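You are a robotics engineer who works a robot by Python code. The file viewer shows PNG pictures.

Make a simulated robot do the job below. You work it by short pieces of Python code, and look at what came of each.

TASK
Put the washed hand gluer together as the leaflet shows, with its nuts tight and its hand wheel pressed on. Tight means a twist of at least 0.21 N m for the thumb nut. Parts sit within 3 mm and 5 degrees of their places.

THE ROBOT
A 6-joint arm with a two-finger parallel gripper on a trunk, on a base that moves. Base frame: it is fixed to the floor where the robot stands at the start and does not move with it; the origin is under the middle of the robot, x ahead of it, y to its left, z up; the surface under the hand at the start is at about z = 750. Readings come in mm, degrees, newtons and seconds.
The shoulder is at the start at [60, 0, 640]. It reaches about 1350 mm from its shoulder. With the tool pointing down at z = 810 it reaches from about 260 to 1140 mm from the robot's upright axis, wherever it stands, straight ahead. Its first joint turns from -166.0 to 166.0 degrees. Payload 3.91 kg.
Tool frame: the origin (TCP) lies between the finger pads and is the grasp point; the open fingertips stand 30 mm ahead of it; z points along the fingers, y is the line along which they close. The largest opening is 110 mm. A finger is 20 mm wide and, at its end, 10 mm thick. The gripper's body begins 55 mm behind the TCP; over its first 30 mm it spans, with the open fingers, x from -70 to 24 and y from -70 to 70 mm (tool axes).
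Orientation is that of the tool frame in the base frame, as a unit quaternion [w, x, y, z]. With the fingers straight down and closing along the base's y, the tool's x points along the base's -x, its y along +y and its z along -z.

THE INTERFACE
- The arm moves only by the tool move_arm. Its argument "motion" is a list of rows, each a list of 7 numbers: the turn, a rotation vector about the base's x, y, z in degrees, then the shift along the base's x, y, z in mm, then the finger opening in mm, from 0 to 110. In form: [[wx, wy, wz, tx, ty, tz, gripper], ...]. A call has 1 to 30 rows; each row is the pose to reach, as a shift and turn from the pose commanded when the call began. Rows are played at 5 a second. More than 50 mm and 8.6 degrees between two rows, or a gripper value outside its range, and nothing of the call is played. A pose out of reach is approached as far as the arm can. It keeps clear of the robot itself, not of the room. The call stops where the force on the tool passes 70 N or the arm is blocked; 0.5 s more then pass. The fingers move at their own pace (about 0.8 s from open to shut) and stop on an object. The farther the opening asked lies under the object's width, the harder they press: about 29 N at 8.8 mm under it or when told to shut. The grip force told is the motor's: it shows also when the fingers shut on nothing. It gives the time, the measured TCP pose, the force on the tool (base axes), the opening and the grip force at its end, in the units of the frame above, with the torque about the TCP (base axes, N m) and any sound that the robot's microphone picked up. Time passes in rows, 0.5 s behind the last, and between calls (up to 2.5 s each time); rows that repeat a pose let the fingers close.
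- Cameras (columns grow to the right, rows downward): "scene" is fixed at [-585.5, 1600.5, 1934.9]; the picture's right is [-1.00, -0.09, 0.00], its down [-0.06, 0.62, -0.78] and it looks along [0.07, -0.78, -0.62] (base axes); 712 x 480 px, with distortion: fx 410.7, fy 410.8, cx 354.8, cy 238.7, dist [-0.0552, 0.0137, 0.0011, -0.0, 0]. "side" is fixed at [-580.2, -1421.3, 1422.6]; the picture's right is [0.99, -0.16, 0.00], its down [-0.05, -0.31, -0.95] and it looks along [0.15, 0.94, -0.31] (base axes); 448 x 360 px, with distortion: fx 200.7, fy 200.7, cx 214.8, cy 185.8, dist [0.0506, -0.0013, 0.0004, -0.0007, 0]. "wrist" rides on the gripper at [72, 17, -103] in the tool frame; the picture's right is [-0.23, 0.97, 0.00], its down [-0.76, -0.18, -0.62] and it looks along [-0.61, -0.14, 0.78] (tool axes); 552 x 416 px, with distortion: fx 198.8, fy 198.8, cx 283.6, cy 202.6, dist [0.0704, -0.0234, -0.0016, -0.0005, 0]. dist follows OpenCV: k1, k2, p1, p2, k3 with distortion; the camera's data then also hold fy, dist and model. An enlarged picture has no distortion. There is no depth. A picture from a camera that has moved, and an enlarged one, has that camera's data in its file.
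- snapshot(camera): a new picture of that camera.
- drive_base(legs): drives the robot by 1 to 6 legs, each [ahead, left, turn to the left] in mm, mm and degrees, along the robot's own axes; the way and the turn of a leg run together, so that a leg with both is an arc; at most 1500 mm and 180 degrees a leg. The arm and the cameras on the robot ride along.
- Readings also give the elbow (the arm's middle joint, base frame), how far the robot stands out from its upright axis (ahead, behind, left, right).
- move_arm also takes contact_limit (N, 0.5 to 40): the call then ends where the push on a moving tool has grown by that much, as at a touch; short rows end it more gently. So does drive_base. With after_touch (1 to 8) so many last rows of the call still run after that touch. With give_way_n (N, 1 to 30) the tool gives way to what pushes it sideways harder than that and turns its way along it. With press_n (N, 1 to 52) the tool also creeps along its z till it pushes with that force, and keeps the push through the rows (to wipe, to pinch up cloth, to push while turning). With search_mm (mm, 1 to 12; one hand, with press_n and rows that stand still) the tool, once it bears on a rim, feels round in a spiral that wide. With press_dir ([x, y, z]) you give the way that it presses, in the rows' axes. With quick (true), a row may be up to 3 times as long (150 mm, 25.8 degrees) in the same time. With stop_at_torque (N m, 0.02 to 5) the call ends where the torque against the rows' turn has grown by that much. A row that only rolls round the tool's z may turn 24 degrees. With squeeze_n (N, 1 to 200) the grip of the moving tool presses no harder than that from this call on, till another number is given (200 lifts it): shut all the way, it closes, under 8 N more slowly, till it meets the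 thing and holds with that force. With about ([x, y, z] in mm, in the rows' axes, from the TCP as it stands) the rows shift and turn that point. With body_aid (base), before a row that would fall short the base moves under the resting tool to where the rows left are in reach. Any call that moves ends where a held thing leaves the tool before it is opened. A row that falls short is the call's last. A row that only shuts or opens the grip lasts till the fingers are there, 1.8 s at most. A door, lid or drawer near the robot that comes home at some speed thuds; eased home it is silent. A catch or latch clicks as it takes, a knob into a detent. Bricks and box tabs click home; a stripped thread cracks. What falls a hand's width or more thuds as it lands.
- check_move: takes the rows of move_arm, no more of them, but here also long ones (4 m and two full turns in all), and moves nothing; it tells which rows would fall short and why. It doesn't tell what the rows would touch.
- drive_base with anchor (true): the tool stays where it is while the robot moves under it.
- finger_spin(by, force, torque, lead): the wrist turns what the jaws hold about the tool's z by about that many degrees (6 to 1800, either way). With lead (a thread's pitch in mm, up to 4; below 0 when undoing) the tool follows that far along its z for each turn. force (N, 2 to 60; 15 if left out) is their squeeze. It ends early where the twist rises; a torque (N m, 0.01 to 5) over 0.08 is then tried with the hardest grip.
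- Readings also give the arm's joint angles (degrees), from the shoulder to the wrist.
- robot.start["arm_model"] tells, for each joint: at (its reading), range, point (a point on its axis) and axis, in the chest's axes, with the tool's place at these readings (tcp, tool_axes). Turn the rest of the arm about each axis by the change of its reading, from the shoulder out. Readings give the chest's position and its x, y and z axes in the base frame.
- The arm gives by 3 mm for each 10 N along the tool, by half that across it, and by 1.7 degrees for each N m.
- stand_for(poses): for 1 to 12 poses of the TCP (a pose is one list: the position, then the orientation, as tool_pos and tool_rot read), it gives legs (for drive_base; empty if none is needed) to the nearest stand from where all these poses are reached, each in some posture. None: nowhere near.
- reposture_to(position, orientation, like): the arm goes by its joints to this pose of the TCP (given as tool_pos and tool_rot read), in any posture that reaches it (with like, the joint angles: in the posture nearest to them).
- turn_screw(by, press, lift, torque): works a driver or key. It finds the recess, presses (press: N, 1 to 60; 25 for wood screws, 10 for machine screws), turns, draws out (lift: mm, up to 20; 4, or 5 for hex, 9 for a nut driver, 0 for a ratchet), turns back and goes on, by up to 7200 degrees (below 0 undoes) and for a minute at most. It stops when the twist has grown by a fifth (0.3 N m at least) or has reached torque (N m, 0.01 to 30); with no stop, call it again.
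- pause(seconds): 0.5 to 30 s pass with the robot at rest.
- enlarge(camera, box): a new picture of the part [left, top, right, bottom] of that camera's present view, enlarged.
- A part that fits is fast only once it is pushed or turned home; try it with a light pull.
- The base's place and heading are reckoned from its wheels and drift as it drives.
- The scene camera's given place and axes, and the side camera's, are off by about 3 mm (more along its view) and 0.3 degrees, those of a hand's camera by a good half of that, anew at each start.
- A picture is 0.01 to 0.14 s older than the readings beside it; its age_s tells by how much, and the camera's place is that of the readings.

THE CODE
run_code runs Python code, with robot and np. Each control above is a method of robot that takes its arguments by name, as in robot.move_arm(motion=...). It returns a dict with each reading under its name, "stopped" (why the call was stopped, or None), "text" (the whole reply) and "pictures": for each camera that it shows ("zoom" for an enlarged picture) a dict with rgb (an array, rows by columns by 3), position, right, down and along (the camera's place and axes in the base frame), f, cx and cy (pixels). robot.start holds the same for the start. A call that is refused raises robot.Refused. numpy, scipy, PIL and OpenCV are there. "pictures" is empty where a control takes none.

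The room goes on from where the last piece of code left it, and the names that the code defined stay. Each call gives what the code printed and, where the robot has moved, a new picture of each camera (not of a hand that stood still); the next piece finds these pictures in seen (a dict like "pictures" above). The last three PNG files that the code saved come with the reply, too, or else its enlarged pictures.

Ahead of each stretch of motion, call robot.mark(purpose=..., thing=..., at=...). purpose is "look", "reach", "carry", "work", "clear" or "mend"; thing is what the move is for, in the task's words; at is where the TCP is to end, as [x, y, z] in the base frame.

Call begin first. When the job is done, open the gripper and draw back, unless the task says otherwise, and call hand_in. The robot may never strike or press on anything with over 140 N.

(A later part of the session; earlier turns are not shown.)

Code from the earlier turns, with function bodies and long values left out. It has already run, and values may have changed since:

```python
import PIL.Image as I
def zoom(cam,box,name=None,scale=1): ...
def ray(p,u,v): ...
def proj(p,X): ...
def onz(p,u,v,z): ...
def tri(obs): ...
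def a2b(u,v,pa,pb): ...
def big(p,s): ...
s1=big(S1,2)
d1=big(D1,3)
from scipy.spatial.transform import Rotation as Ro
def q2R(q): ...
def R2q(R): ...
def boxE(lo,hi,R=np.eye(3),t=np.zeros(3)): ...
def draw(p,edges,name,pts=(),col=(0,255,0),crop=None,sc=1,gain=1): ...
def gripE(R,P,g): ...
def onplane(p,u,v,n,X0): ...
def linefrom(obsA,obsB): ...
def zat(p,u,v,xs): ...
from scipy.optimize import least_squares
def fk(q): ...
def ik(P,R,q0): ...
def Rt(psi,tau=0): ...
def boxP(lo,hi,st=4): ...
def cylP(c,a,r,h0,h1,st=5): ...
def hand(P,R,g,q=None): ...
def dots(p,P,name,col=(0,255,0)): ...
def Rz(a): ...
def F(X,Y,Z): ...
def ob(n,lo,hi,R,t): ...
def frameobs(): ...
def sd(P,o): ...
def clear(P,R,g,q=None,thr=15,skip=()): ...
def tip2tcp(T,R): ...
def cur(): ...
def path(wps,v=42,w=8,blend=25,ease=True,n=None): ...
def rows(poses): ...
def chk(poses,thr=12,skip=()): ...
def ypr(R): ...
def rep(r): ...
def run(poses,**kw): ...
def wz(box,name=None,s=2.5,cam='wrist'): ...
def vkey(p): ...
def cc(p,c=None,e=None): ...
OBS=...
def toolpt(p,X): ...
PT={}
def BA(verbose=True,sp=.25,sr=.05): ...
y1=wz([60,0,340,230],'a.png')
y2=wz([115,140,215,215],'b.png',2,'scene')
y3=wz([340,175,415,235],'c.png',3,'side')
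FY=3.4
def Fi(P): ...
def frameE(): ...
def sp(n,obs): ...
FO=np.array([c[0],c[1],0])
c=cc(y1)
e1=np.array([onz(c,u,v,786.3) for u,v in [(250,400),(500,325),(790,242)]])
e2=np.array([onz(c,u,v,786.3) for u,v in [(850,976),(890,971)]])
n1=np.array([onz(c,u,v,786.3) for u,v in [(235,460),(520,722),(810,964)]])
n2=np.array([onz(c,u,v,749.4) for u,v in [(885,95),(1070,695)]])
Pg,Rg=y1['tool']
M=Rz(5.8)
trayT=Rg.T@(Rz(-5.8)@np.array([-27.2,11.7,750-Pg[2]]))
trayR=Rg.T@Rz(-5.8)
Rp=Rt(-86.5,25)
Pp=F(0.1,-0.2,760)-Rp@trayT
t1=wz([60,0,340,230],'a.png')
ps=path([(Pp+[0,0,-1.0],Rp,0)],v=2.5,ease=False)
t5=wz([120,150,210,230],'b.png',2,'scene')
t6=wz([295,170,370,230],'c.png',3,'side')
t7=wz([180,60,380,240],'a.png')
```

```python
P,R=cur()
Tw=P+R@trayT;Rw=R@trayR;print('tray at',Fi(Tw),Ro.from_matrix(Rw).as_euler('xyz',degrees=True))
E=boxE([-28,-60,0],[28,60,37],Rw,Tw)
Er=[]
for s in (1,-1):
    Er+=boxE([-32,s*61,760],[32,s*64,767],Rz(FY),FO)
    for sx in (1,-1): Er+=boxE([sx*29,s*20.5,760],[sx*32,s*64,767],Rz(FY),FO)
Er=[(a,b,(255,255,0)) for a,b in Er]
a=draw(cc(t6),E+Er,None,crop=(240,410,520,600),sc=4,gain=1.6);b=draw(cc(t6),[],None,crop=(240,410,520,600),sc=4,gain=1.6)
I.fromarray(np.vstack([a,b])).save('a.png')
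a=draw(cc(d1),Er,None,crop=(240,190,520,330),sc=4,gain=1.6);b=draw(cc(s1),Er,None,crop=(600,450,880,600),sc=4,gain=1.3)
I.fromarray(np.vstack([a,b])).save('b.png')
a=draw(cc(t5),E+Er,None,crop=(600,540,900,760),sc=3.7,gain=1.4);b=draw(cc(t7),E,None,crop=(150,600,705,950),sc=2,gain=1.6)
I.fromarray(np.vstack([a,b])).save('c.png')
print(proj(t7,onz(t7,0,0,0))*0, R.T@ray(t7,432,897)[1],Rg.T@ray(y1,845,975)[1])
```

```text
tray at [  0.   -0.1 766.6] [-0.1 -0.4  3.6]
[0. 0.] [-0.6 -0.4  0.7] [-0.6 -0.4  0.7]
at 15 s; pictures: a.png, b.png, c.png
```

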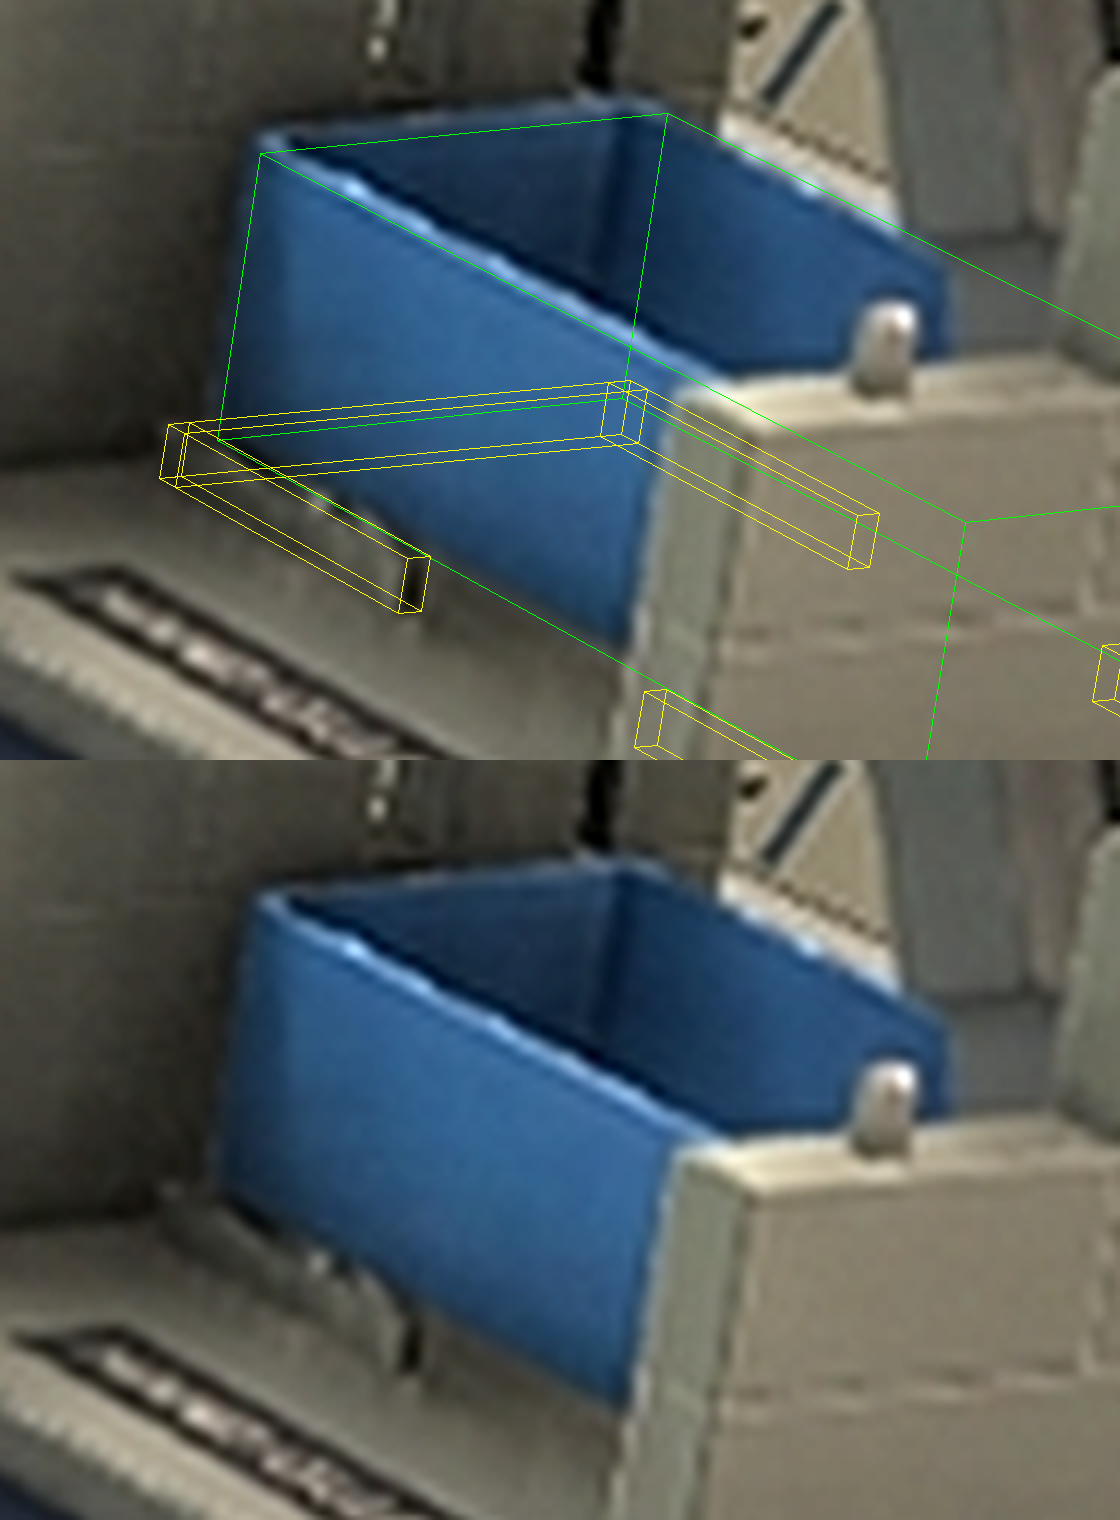

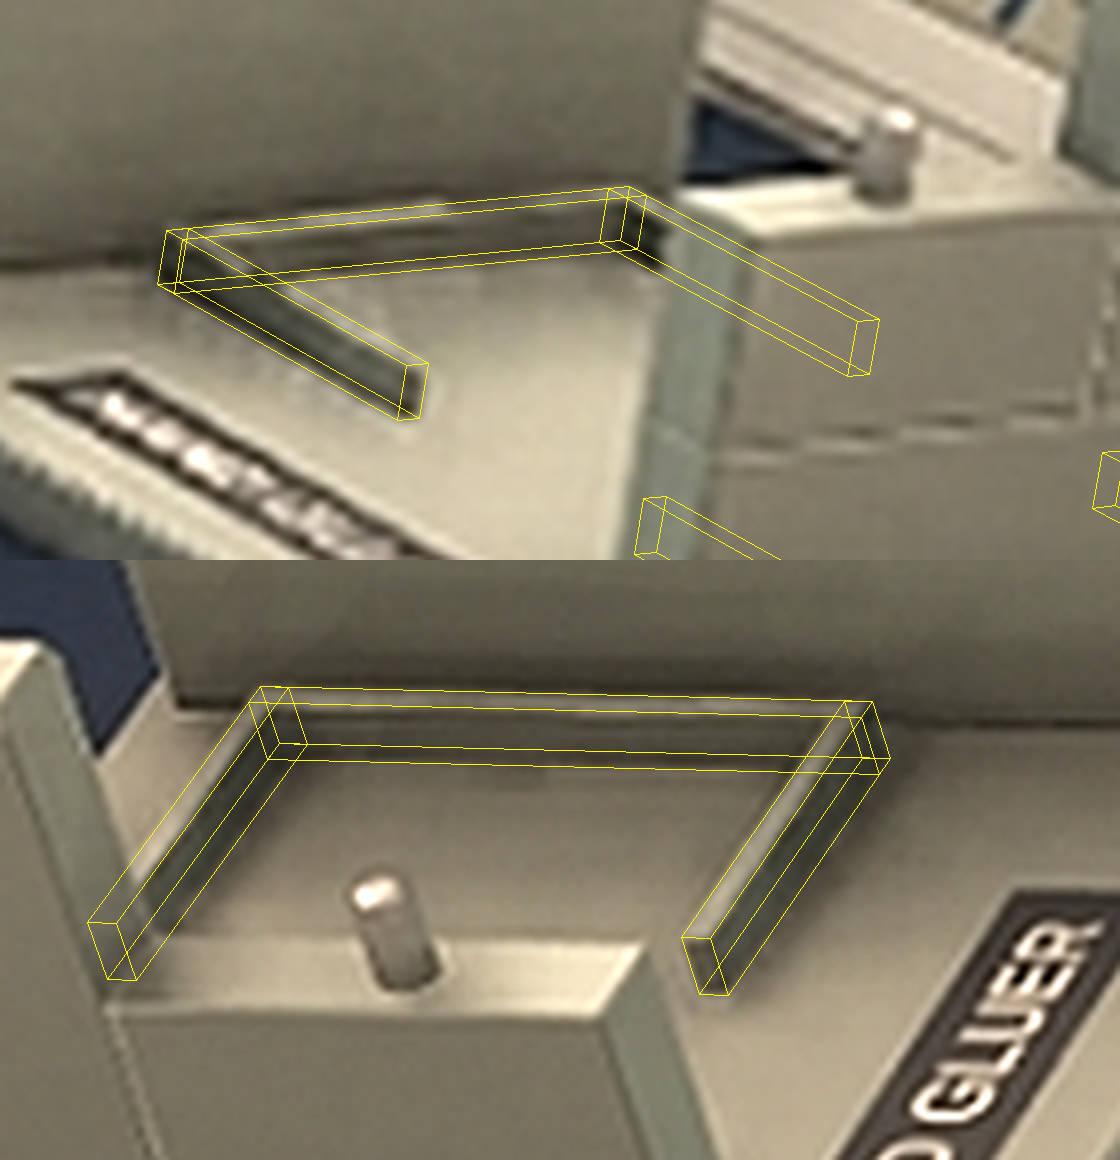

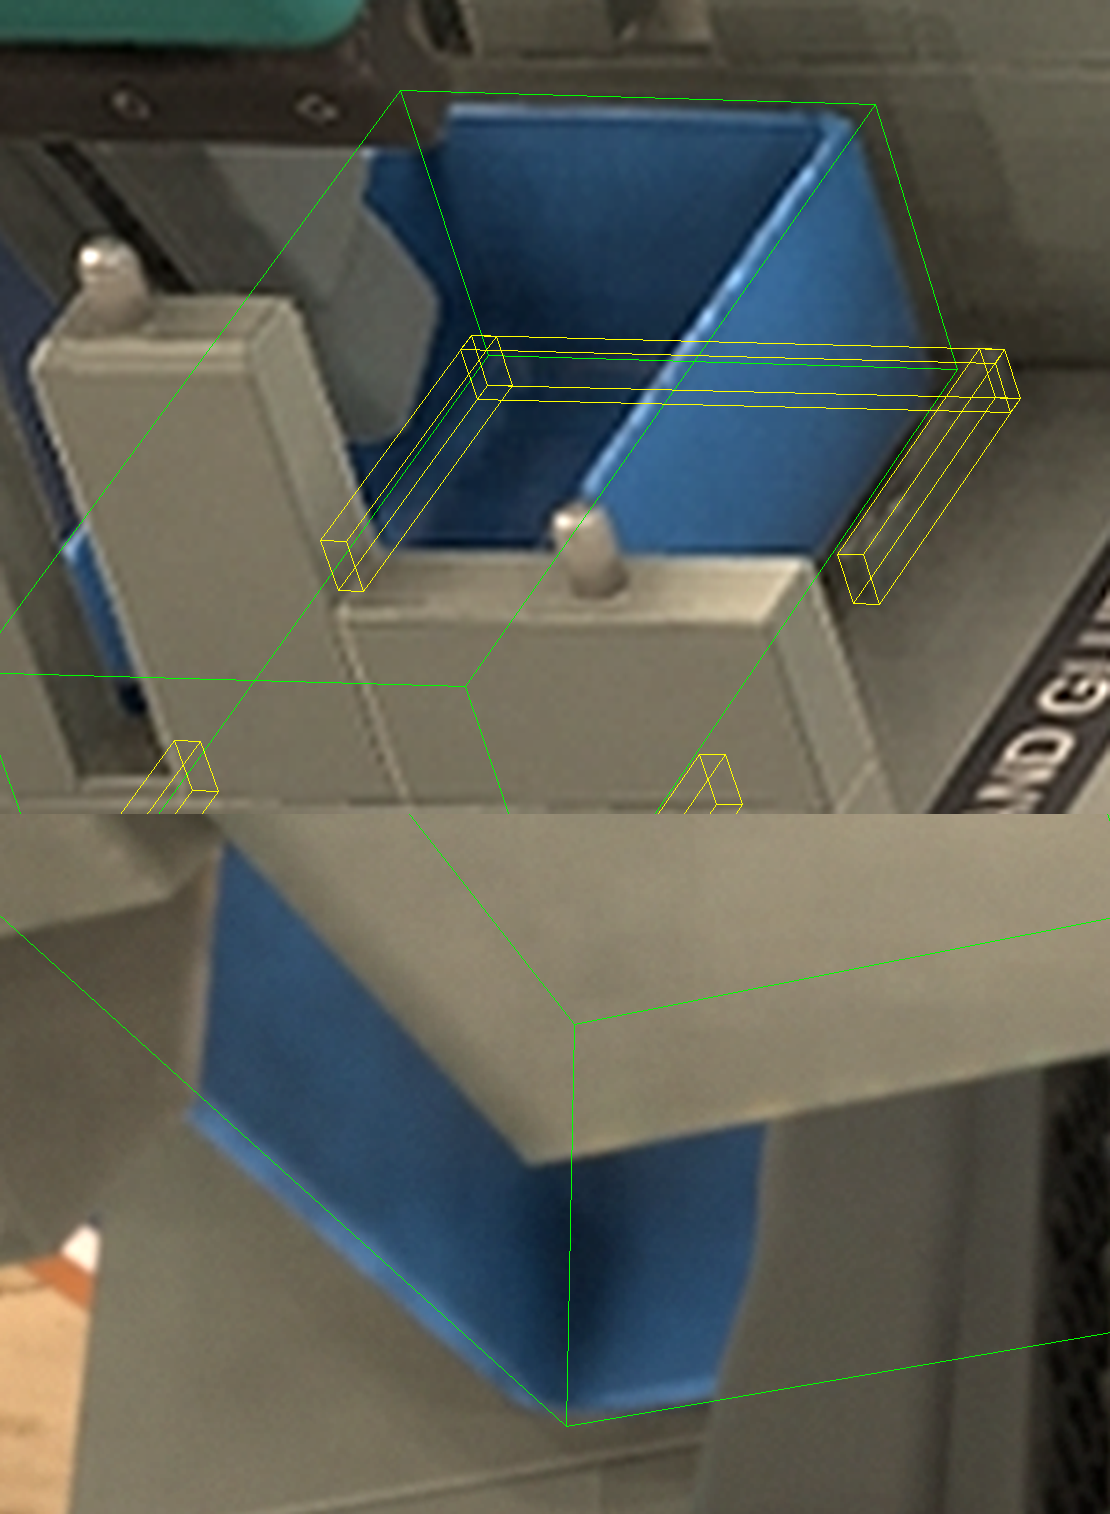

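```python
P,R=cur()
Pp2=Pp+Rz(FY)@np.array([0,-1.6,0])
poses=[(np.r_[Pp2[:2],P[2]+.3],Rp,0),(np.r_[Pp2[:2],P[2]-1],Rp,0)]+[(np.r_[Pp2[:2],z],Rp,0) for z in (814,812,810.5,809.5)]
r=run(poses,contact_limit=4)
t5=wz([120,150,210,230],None,2,'scene');t6=wz([295,170,370,230],None,3,'side')
P,R=cur();Tw=P+R@trayT;Rw=R@trayR;E=boxE([-28,-60,0],[28,60,37],Rw,Tw)
a=draw(cc(t6),E+Er,None,crop=(240,410,520,600),sc=4,gain=1.6);b=draw(cc(t5),E+Er,None,crop=(600,540,900,760),sc=4*280/300,gain=1.4)
I.fromarray(np.vstack([np.array(a)[:,:1118],np.array(b)[:,:1118]])).save('a.png')
```

```text
stop: stopped in row 4: the force on the tool changed by as much as was asked; the commanded pose now lies on the row's line, as far along as the tool got | tcp [551.9 -17.1 815.6] tip [552.7 -29.8 788.4] psi,tau,roll [-86.52, 25.08, -0.03] F [0.6, -0.4, -0.8] T [0.0, 0.0, 0.02] gap 2.1 gf 28.3
    joints allow a turn about the tool's z of: [60.0, -280.0] / stopped in row 4: the force on the tool changed by as much as was asked; the commanded pose now lies on the row's line, as far along as the tool got
at 16 s; pictures: scene, wrist, side, a.png
```

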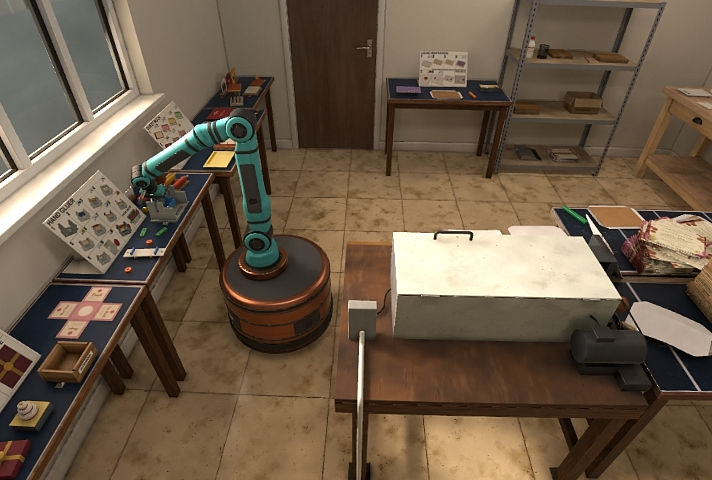

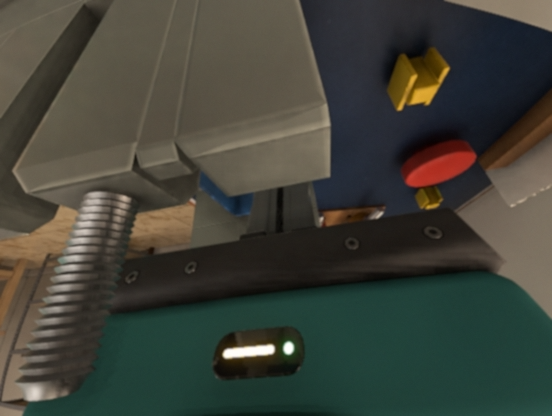

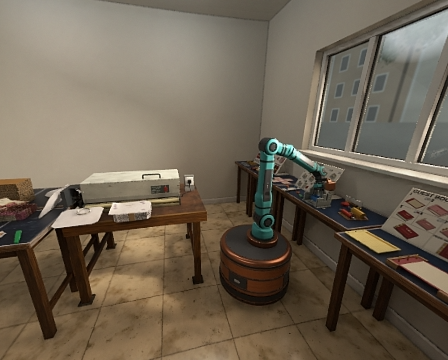

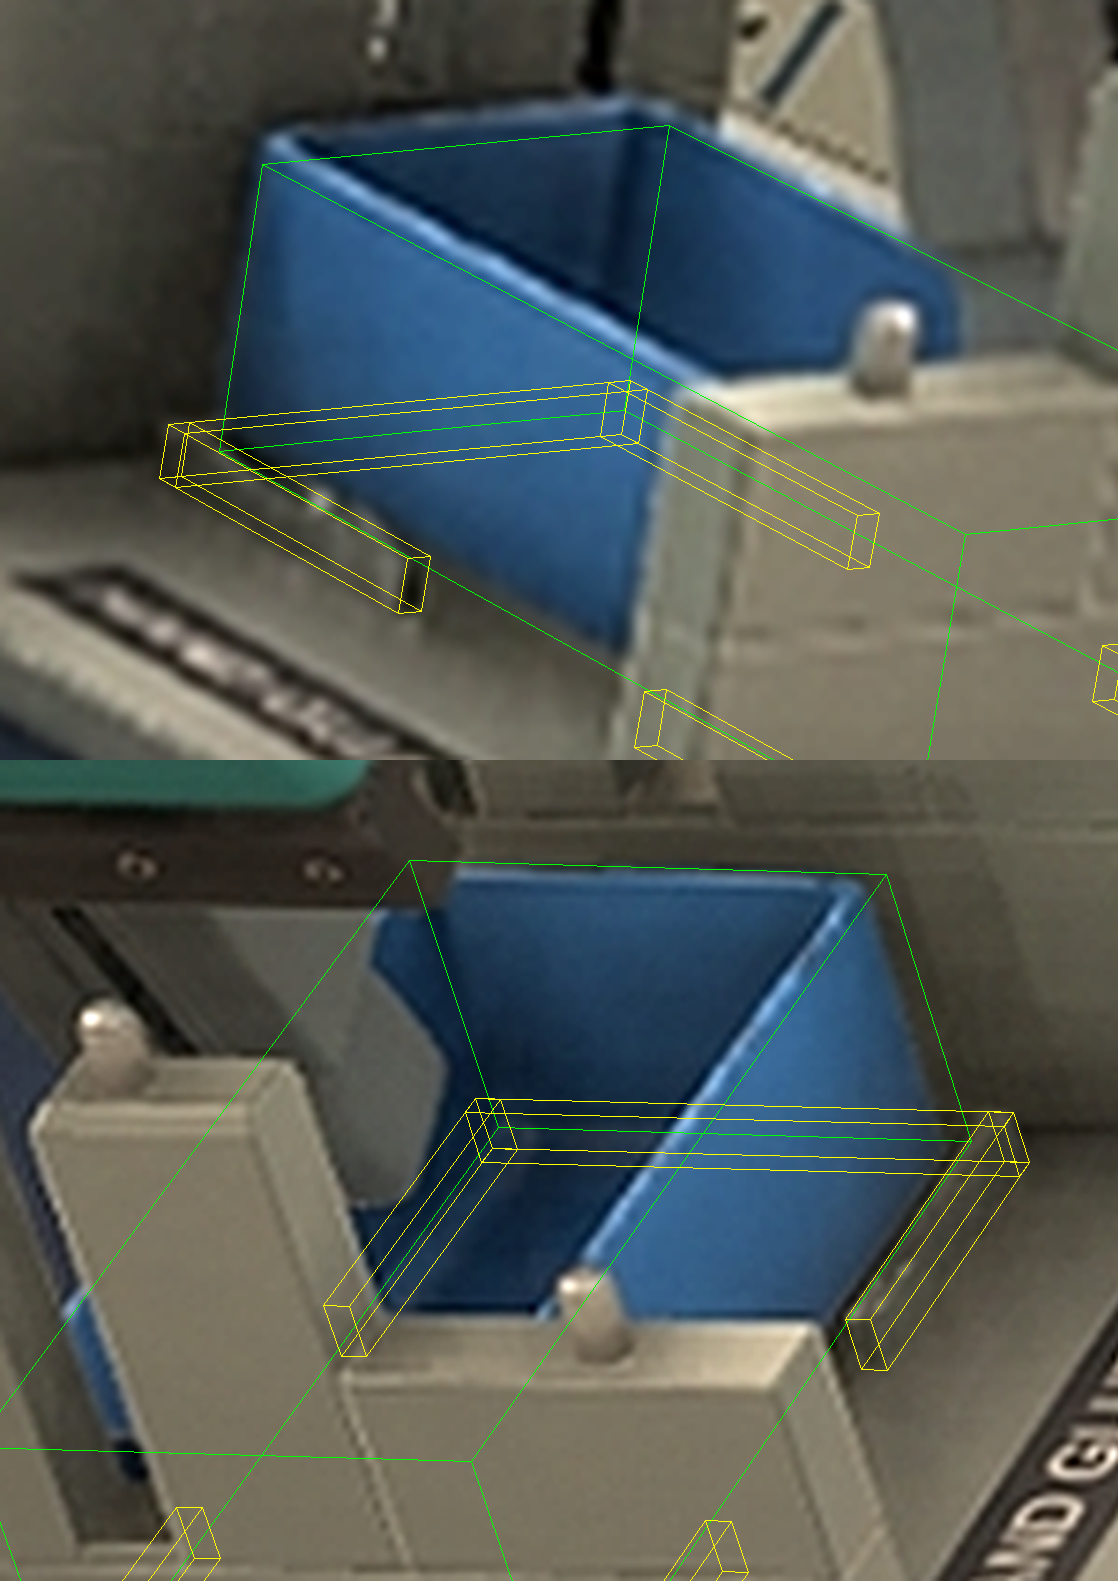

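```python
draw(cc(t1),[],'a.png',crop=(960,570,1260,800),sc=4,gain=1.5)
t8=wz([0,0,552,416],None,2.5)
def cheekE(s):
    a,b=sorted((s*70,s*82));R=Rz(FY)
    return boxE([-24,a,759],[-6,b,863],R,FO)+boxE([6,a,759],[24,b,863],R,FO)+boxE([29,a,759],[46,b,863],R,FO)+[(F(15,s*76.3,863),F(15,s*76.3,883))]
draw(cc(t1),cheekE(1)+cheekE(-1)+Er,'b.png')
draw(cc(t8),cheekE(1)+cheekE(-1),'c.png')
```

```text
at 16 s; pictures: a.png, b.png, c.png
```

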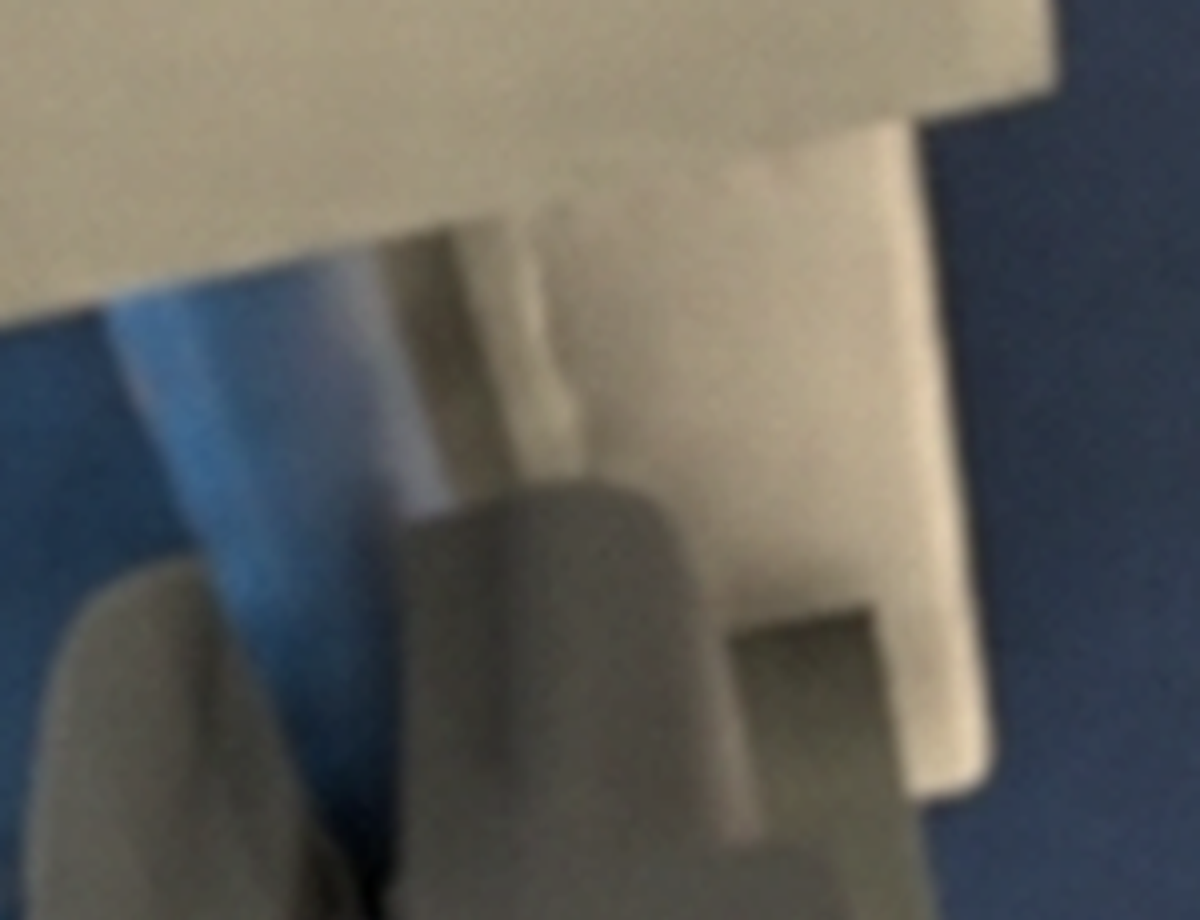

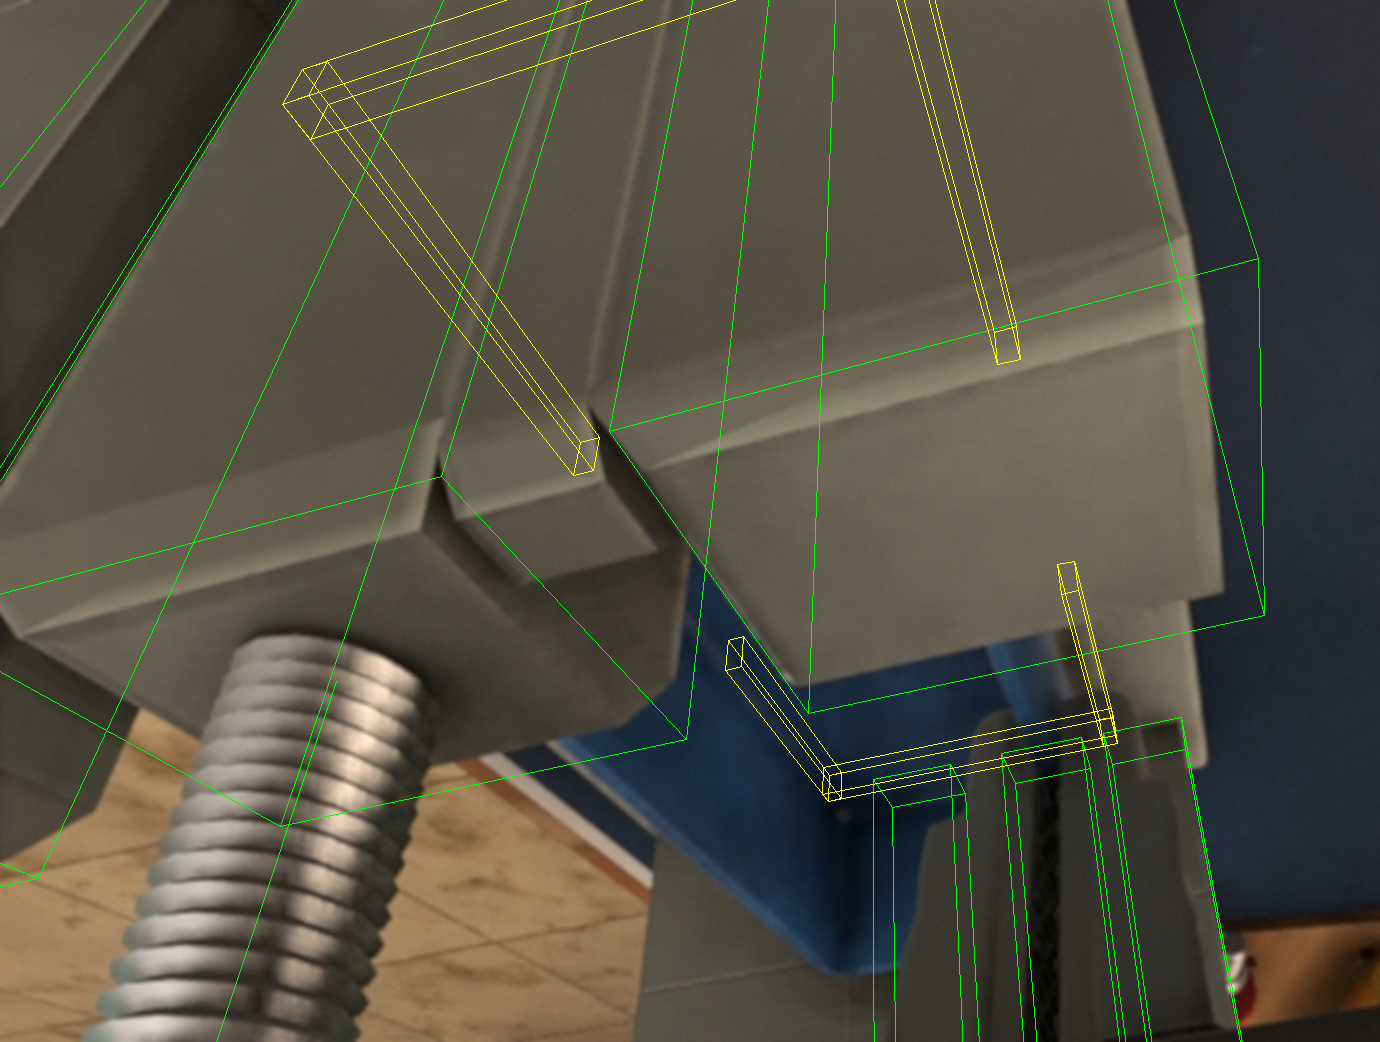

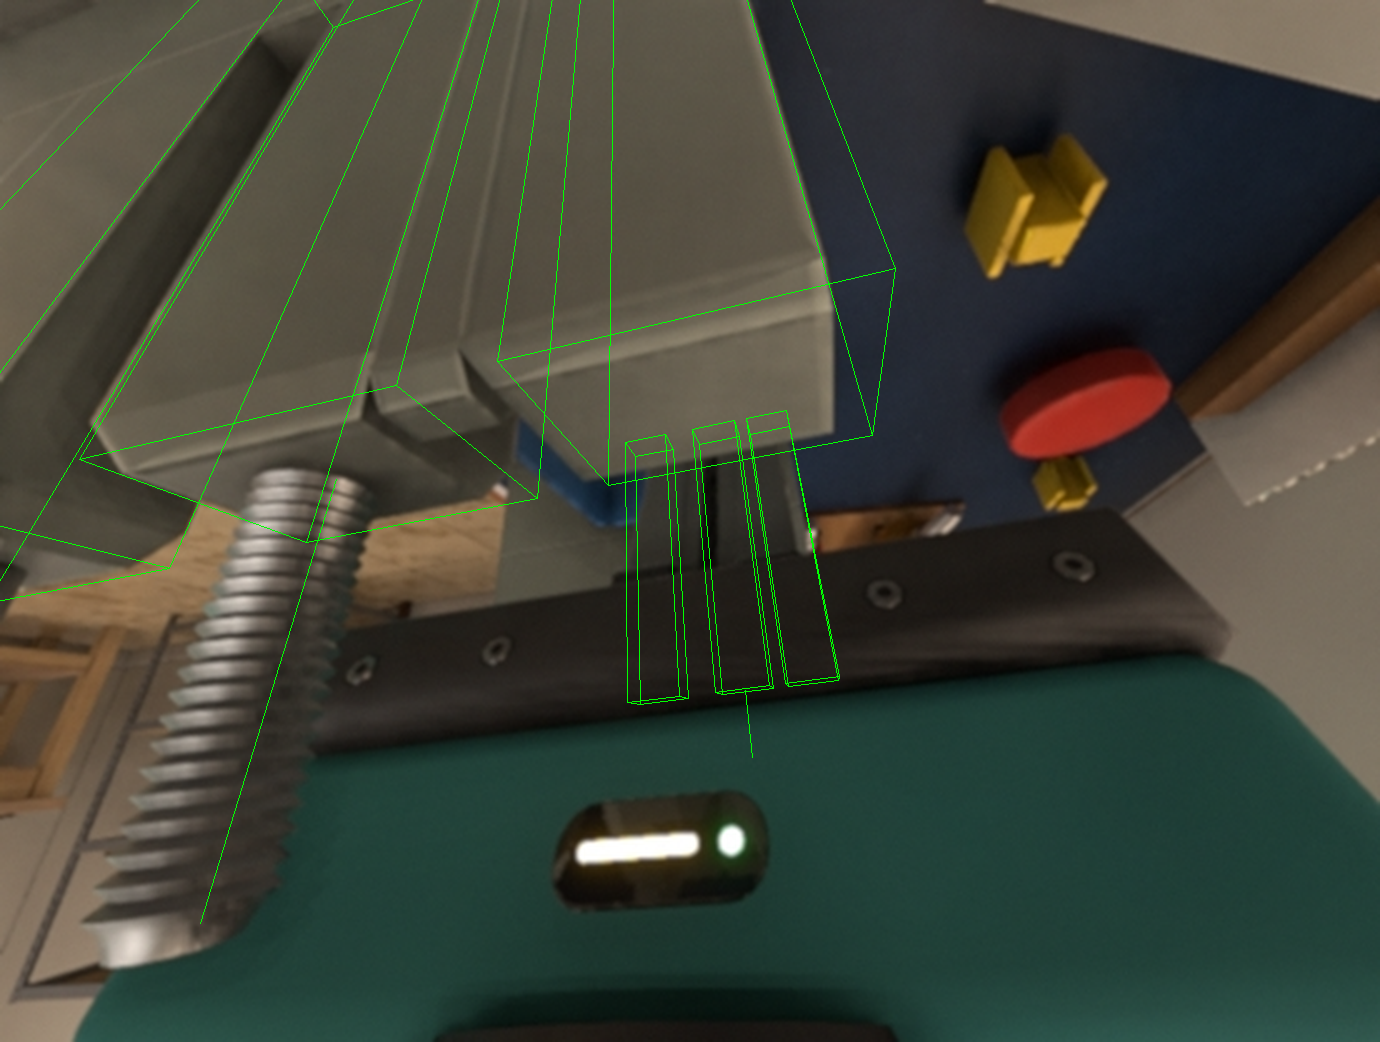

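```python
P,R=cur();d=Rz(FY)@np.array([0,-1.,0])
poses=[(P+d*1.0,R,0),(P+d*2.0,R,0),(P+d*2.2,R,0),(P+d*2.2,R,0)]+[(P+d*2.2-[0,0,z],R,0) for z in (1.5,3,4.5,5.5,6.5)]
r=run(poses,contact_limit=4)
def traypic():
    global t5,t6
    t5=wz([120,150,210,230],None,2,'scene');t6=wz([295,170,370,230],None,3,'side')
    E=boxE([-28,-60,760],[28,60,797],Rz(FY),FO)
    a=draw(cc(t6),E+Er,None,crop=(240,410,520,600),sc=4,gain=1.6);b=draw(cc(t5),E+Er,None,crop=(600,540,900,760),sc=4*280/300,gain=1.4)
    I.fromarray(np.vstack([np.array(a)[:,:1118],np.array(b)[:,:1118]])).save('a.png')
traypic()
```

```text
stop: stopped in row 7: the force on the tool changed by as much as was asked; the commanded pose now lies on the row's line, as far along as the tool got | tcp [550.9 -19.2 815.9] tip [551.7 -31.8 788.7] psi,tau,roll [-86.34, 24.85, 0.02] F [1.3, -1.5, 1.3] T [0.01, 0.05, 0.04] gap 2.1 gf 29.2
    joints allow a turn about the tool's z of: [60.0, -280.0] / stopped in row 7: the force on the tool changed by as much as was asked; the commanded pose now lies on the row's line, as far along as the tool got
at 18 s; pictures: scene, wrist, side, a.png
```

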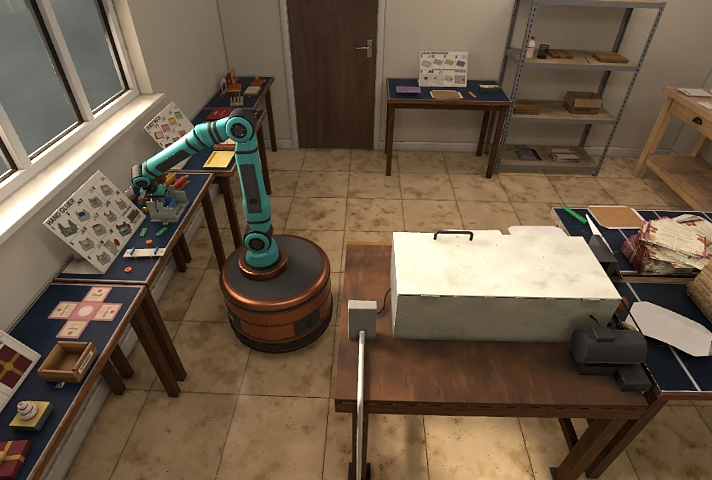

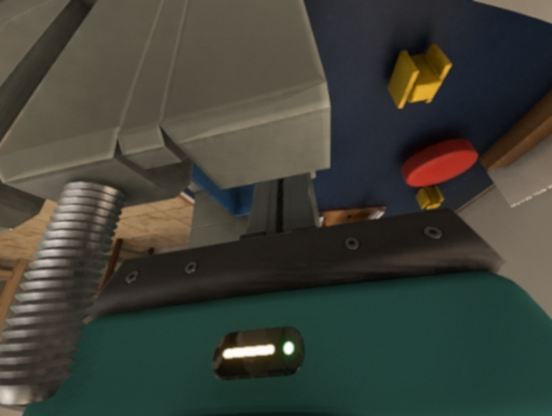

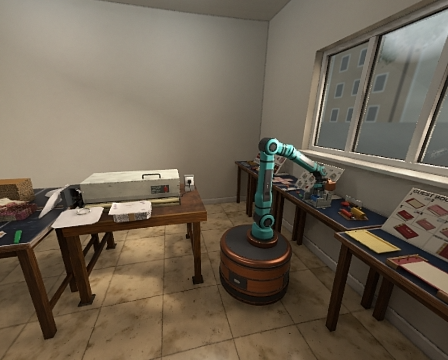

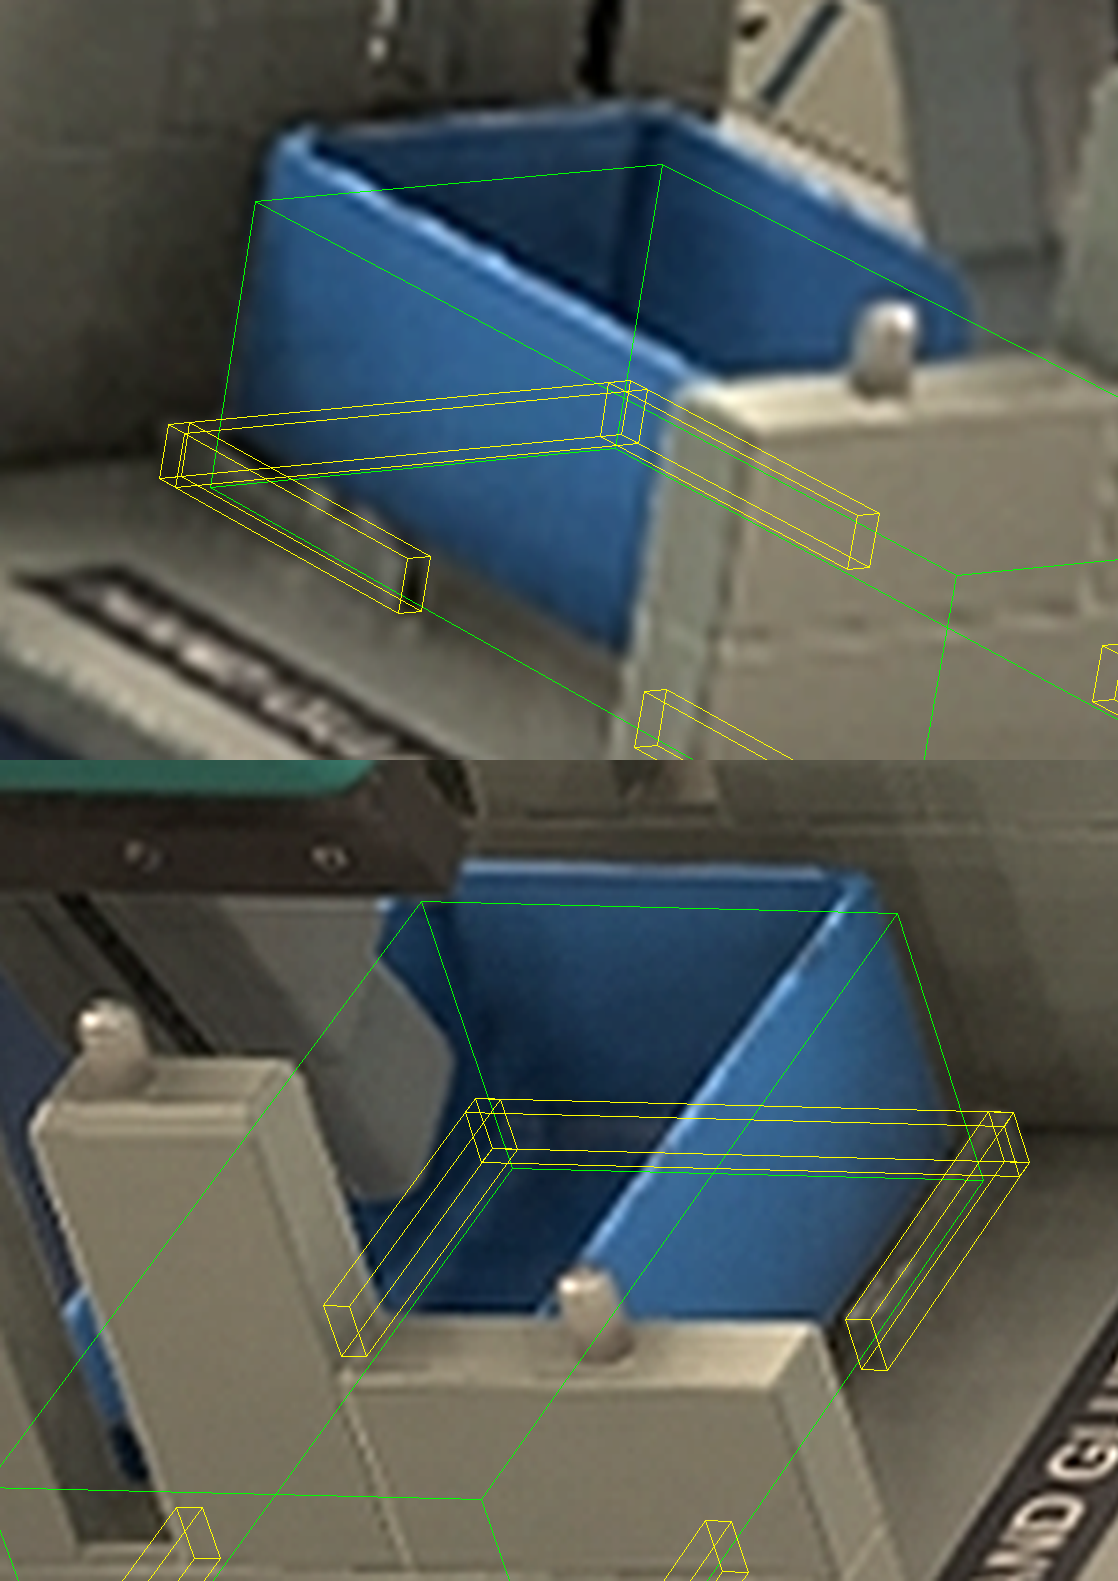

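```python
r=rep(robot.pause(seconds=1.0))
def rrect(w,l,rad,z,n=6):
    pts=[]
    for k,(sx,sy) in enumerate([(1,1),(-1,1),(-1,-1),(1,-1)]):
        for a in np.linspace(k*np.pi/2,(k+1)*np.pi/2,n): pts.append([sx*(w/2-rad)+rad*np.cos(a),sy*(l/2-rad)+rad*np.sin(a),z])
    return np.array(pts)
def loopE(P,col=(0,255,0)): return [(P[i],P[(i+1)%len(P)],col) for i in range(len(P))]
def edgefit(views,fun,x0,sig,rng=6,iters=4,verbose=True):
    """views: list of (cam, selector); fun(x,vi)-> list of (point, tangent) world; fits x to strongest colour edges"""
    from scipy.ndimage import map_coordinates,gaussian_filter
    ims=[gaussian_filter(v['rgb'].astype(float),(1.2,1.2,0)) for v in views];x=np.array(x0,float)
    for it in range(iters):
        M=[]
        for vi,(v,im) in enumerate(zip(views,ims)):
            Pw,Tw=fun(x,vi);u=proj(v,Pw);t=proj(v,Pw+Tw*.1)-u;t/=np.linalg.norm(t,axis=1)[:,None];n=np.c_[-t[:,1],t[:,0]]
            s=np.arange(-rng,rng+.01,.25);G=0
            prof=np.mean([np.stack([map_coordinates(im[...,c],[u[:,1:2]+k*t[:,1:2]+s*n[:,1:2],u[:,0:1]+k*t[:,0:1]+s*n[:,0:1]],order=1,mode='nearest') for c in range(3)],-1) for k in(-2,0,2)],0)
            G=np.linalg.norm(np.gradient(prof,axis=1),axis=2)*4;j=(G*np.exp(-(s/rng/1.5)**2)).argmax(1);gm=G[np.arange(len(j)),j]
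            ok=(gm>1.0)&(j>0)&(j<len(s)-1)&(u[:,0]>3)&(u[:,1]>3)&(u[:,0]<im.shape[1]-3)&(u[:,1]<im.shape[0]-3)
            M.append((u+s[j][:,None]*n,n,ok))
        def f(x):
            res=[]
            for vi,(v,(m,n,ok)) in enumerate(zip(views,M)):
                res.append((((proj(v,fun(x,vi)[0])-m)*n).sum(1))[ok]/2)
            return np.concatenate(res+[(x-x0)/sig])
        s_=least_squares(f,x,loss='soft_l1');x=s_.x
    if verbose: print(np.round(x,2).tolist(),'sd',np.sqrt(np.diag(np.linalg.inv(s_.jac.T@s_.jac))).round(2).tolist(),'rms px',round(2*np.sqrt(np.mean(s_.fun**2)),2),'n',len(s_.fun))
    return x
Rw=Rz(-5.8);Tw=Pg+Rg@trayT
def trayE(w,l,h,Rw,Tw): return loopE(rrect(w,l,5,h)@Rw.T+Tw)+loopE(rrect(w,l,5,0)@Rw.T+Tw,(255,0,0))
E=trayE(57,121,38,Rw,Tw)
draw(cc(y1),E,'a.png')
a=draw(cc(y3),E,None,crop=(370,560,770,810),sc=3,gain=1.6);b=draw(cc(y2),E,None,crop=(370,400,770,640),sc=3,gain=1.5)
I.fromarray(np.vstack([a,b])).save('b.png')
```

```text
stop: None | tcp [550.9 -19.2 815.9] tip [551.7 -31.8 788.7] psi,tau,roll [-86.34, 24.85, 0.02] F [1.0, -0.3, 0.8] T [0.06, 0.08, 0.03] gap 2.1 gf 29.2
    mean force: [0.97, -0.27, 1.15]
at 19 s; pictures: scene, wrist, side, a.png, b.png
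```

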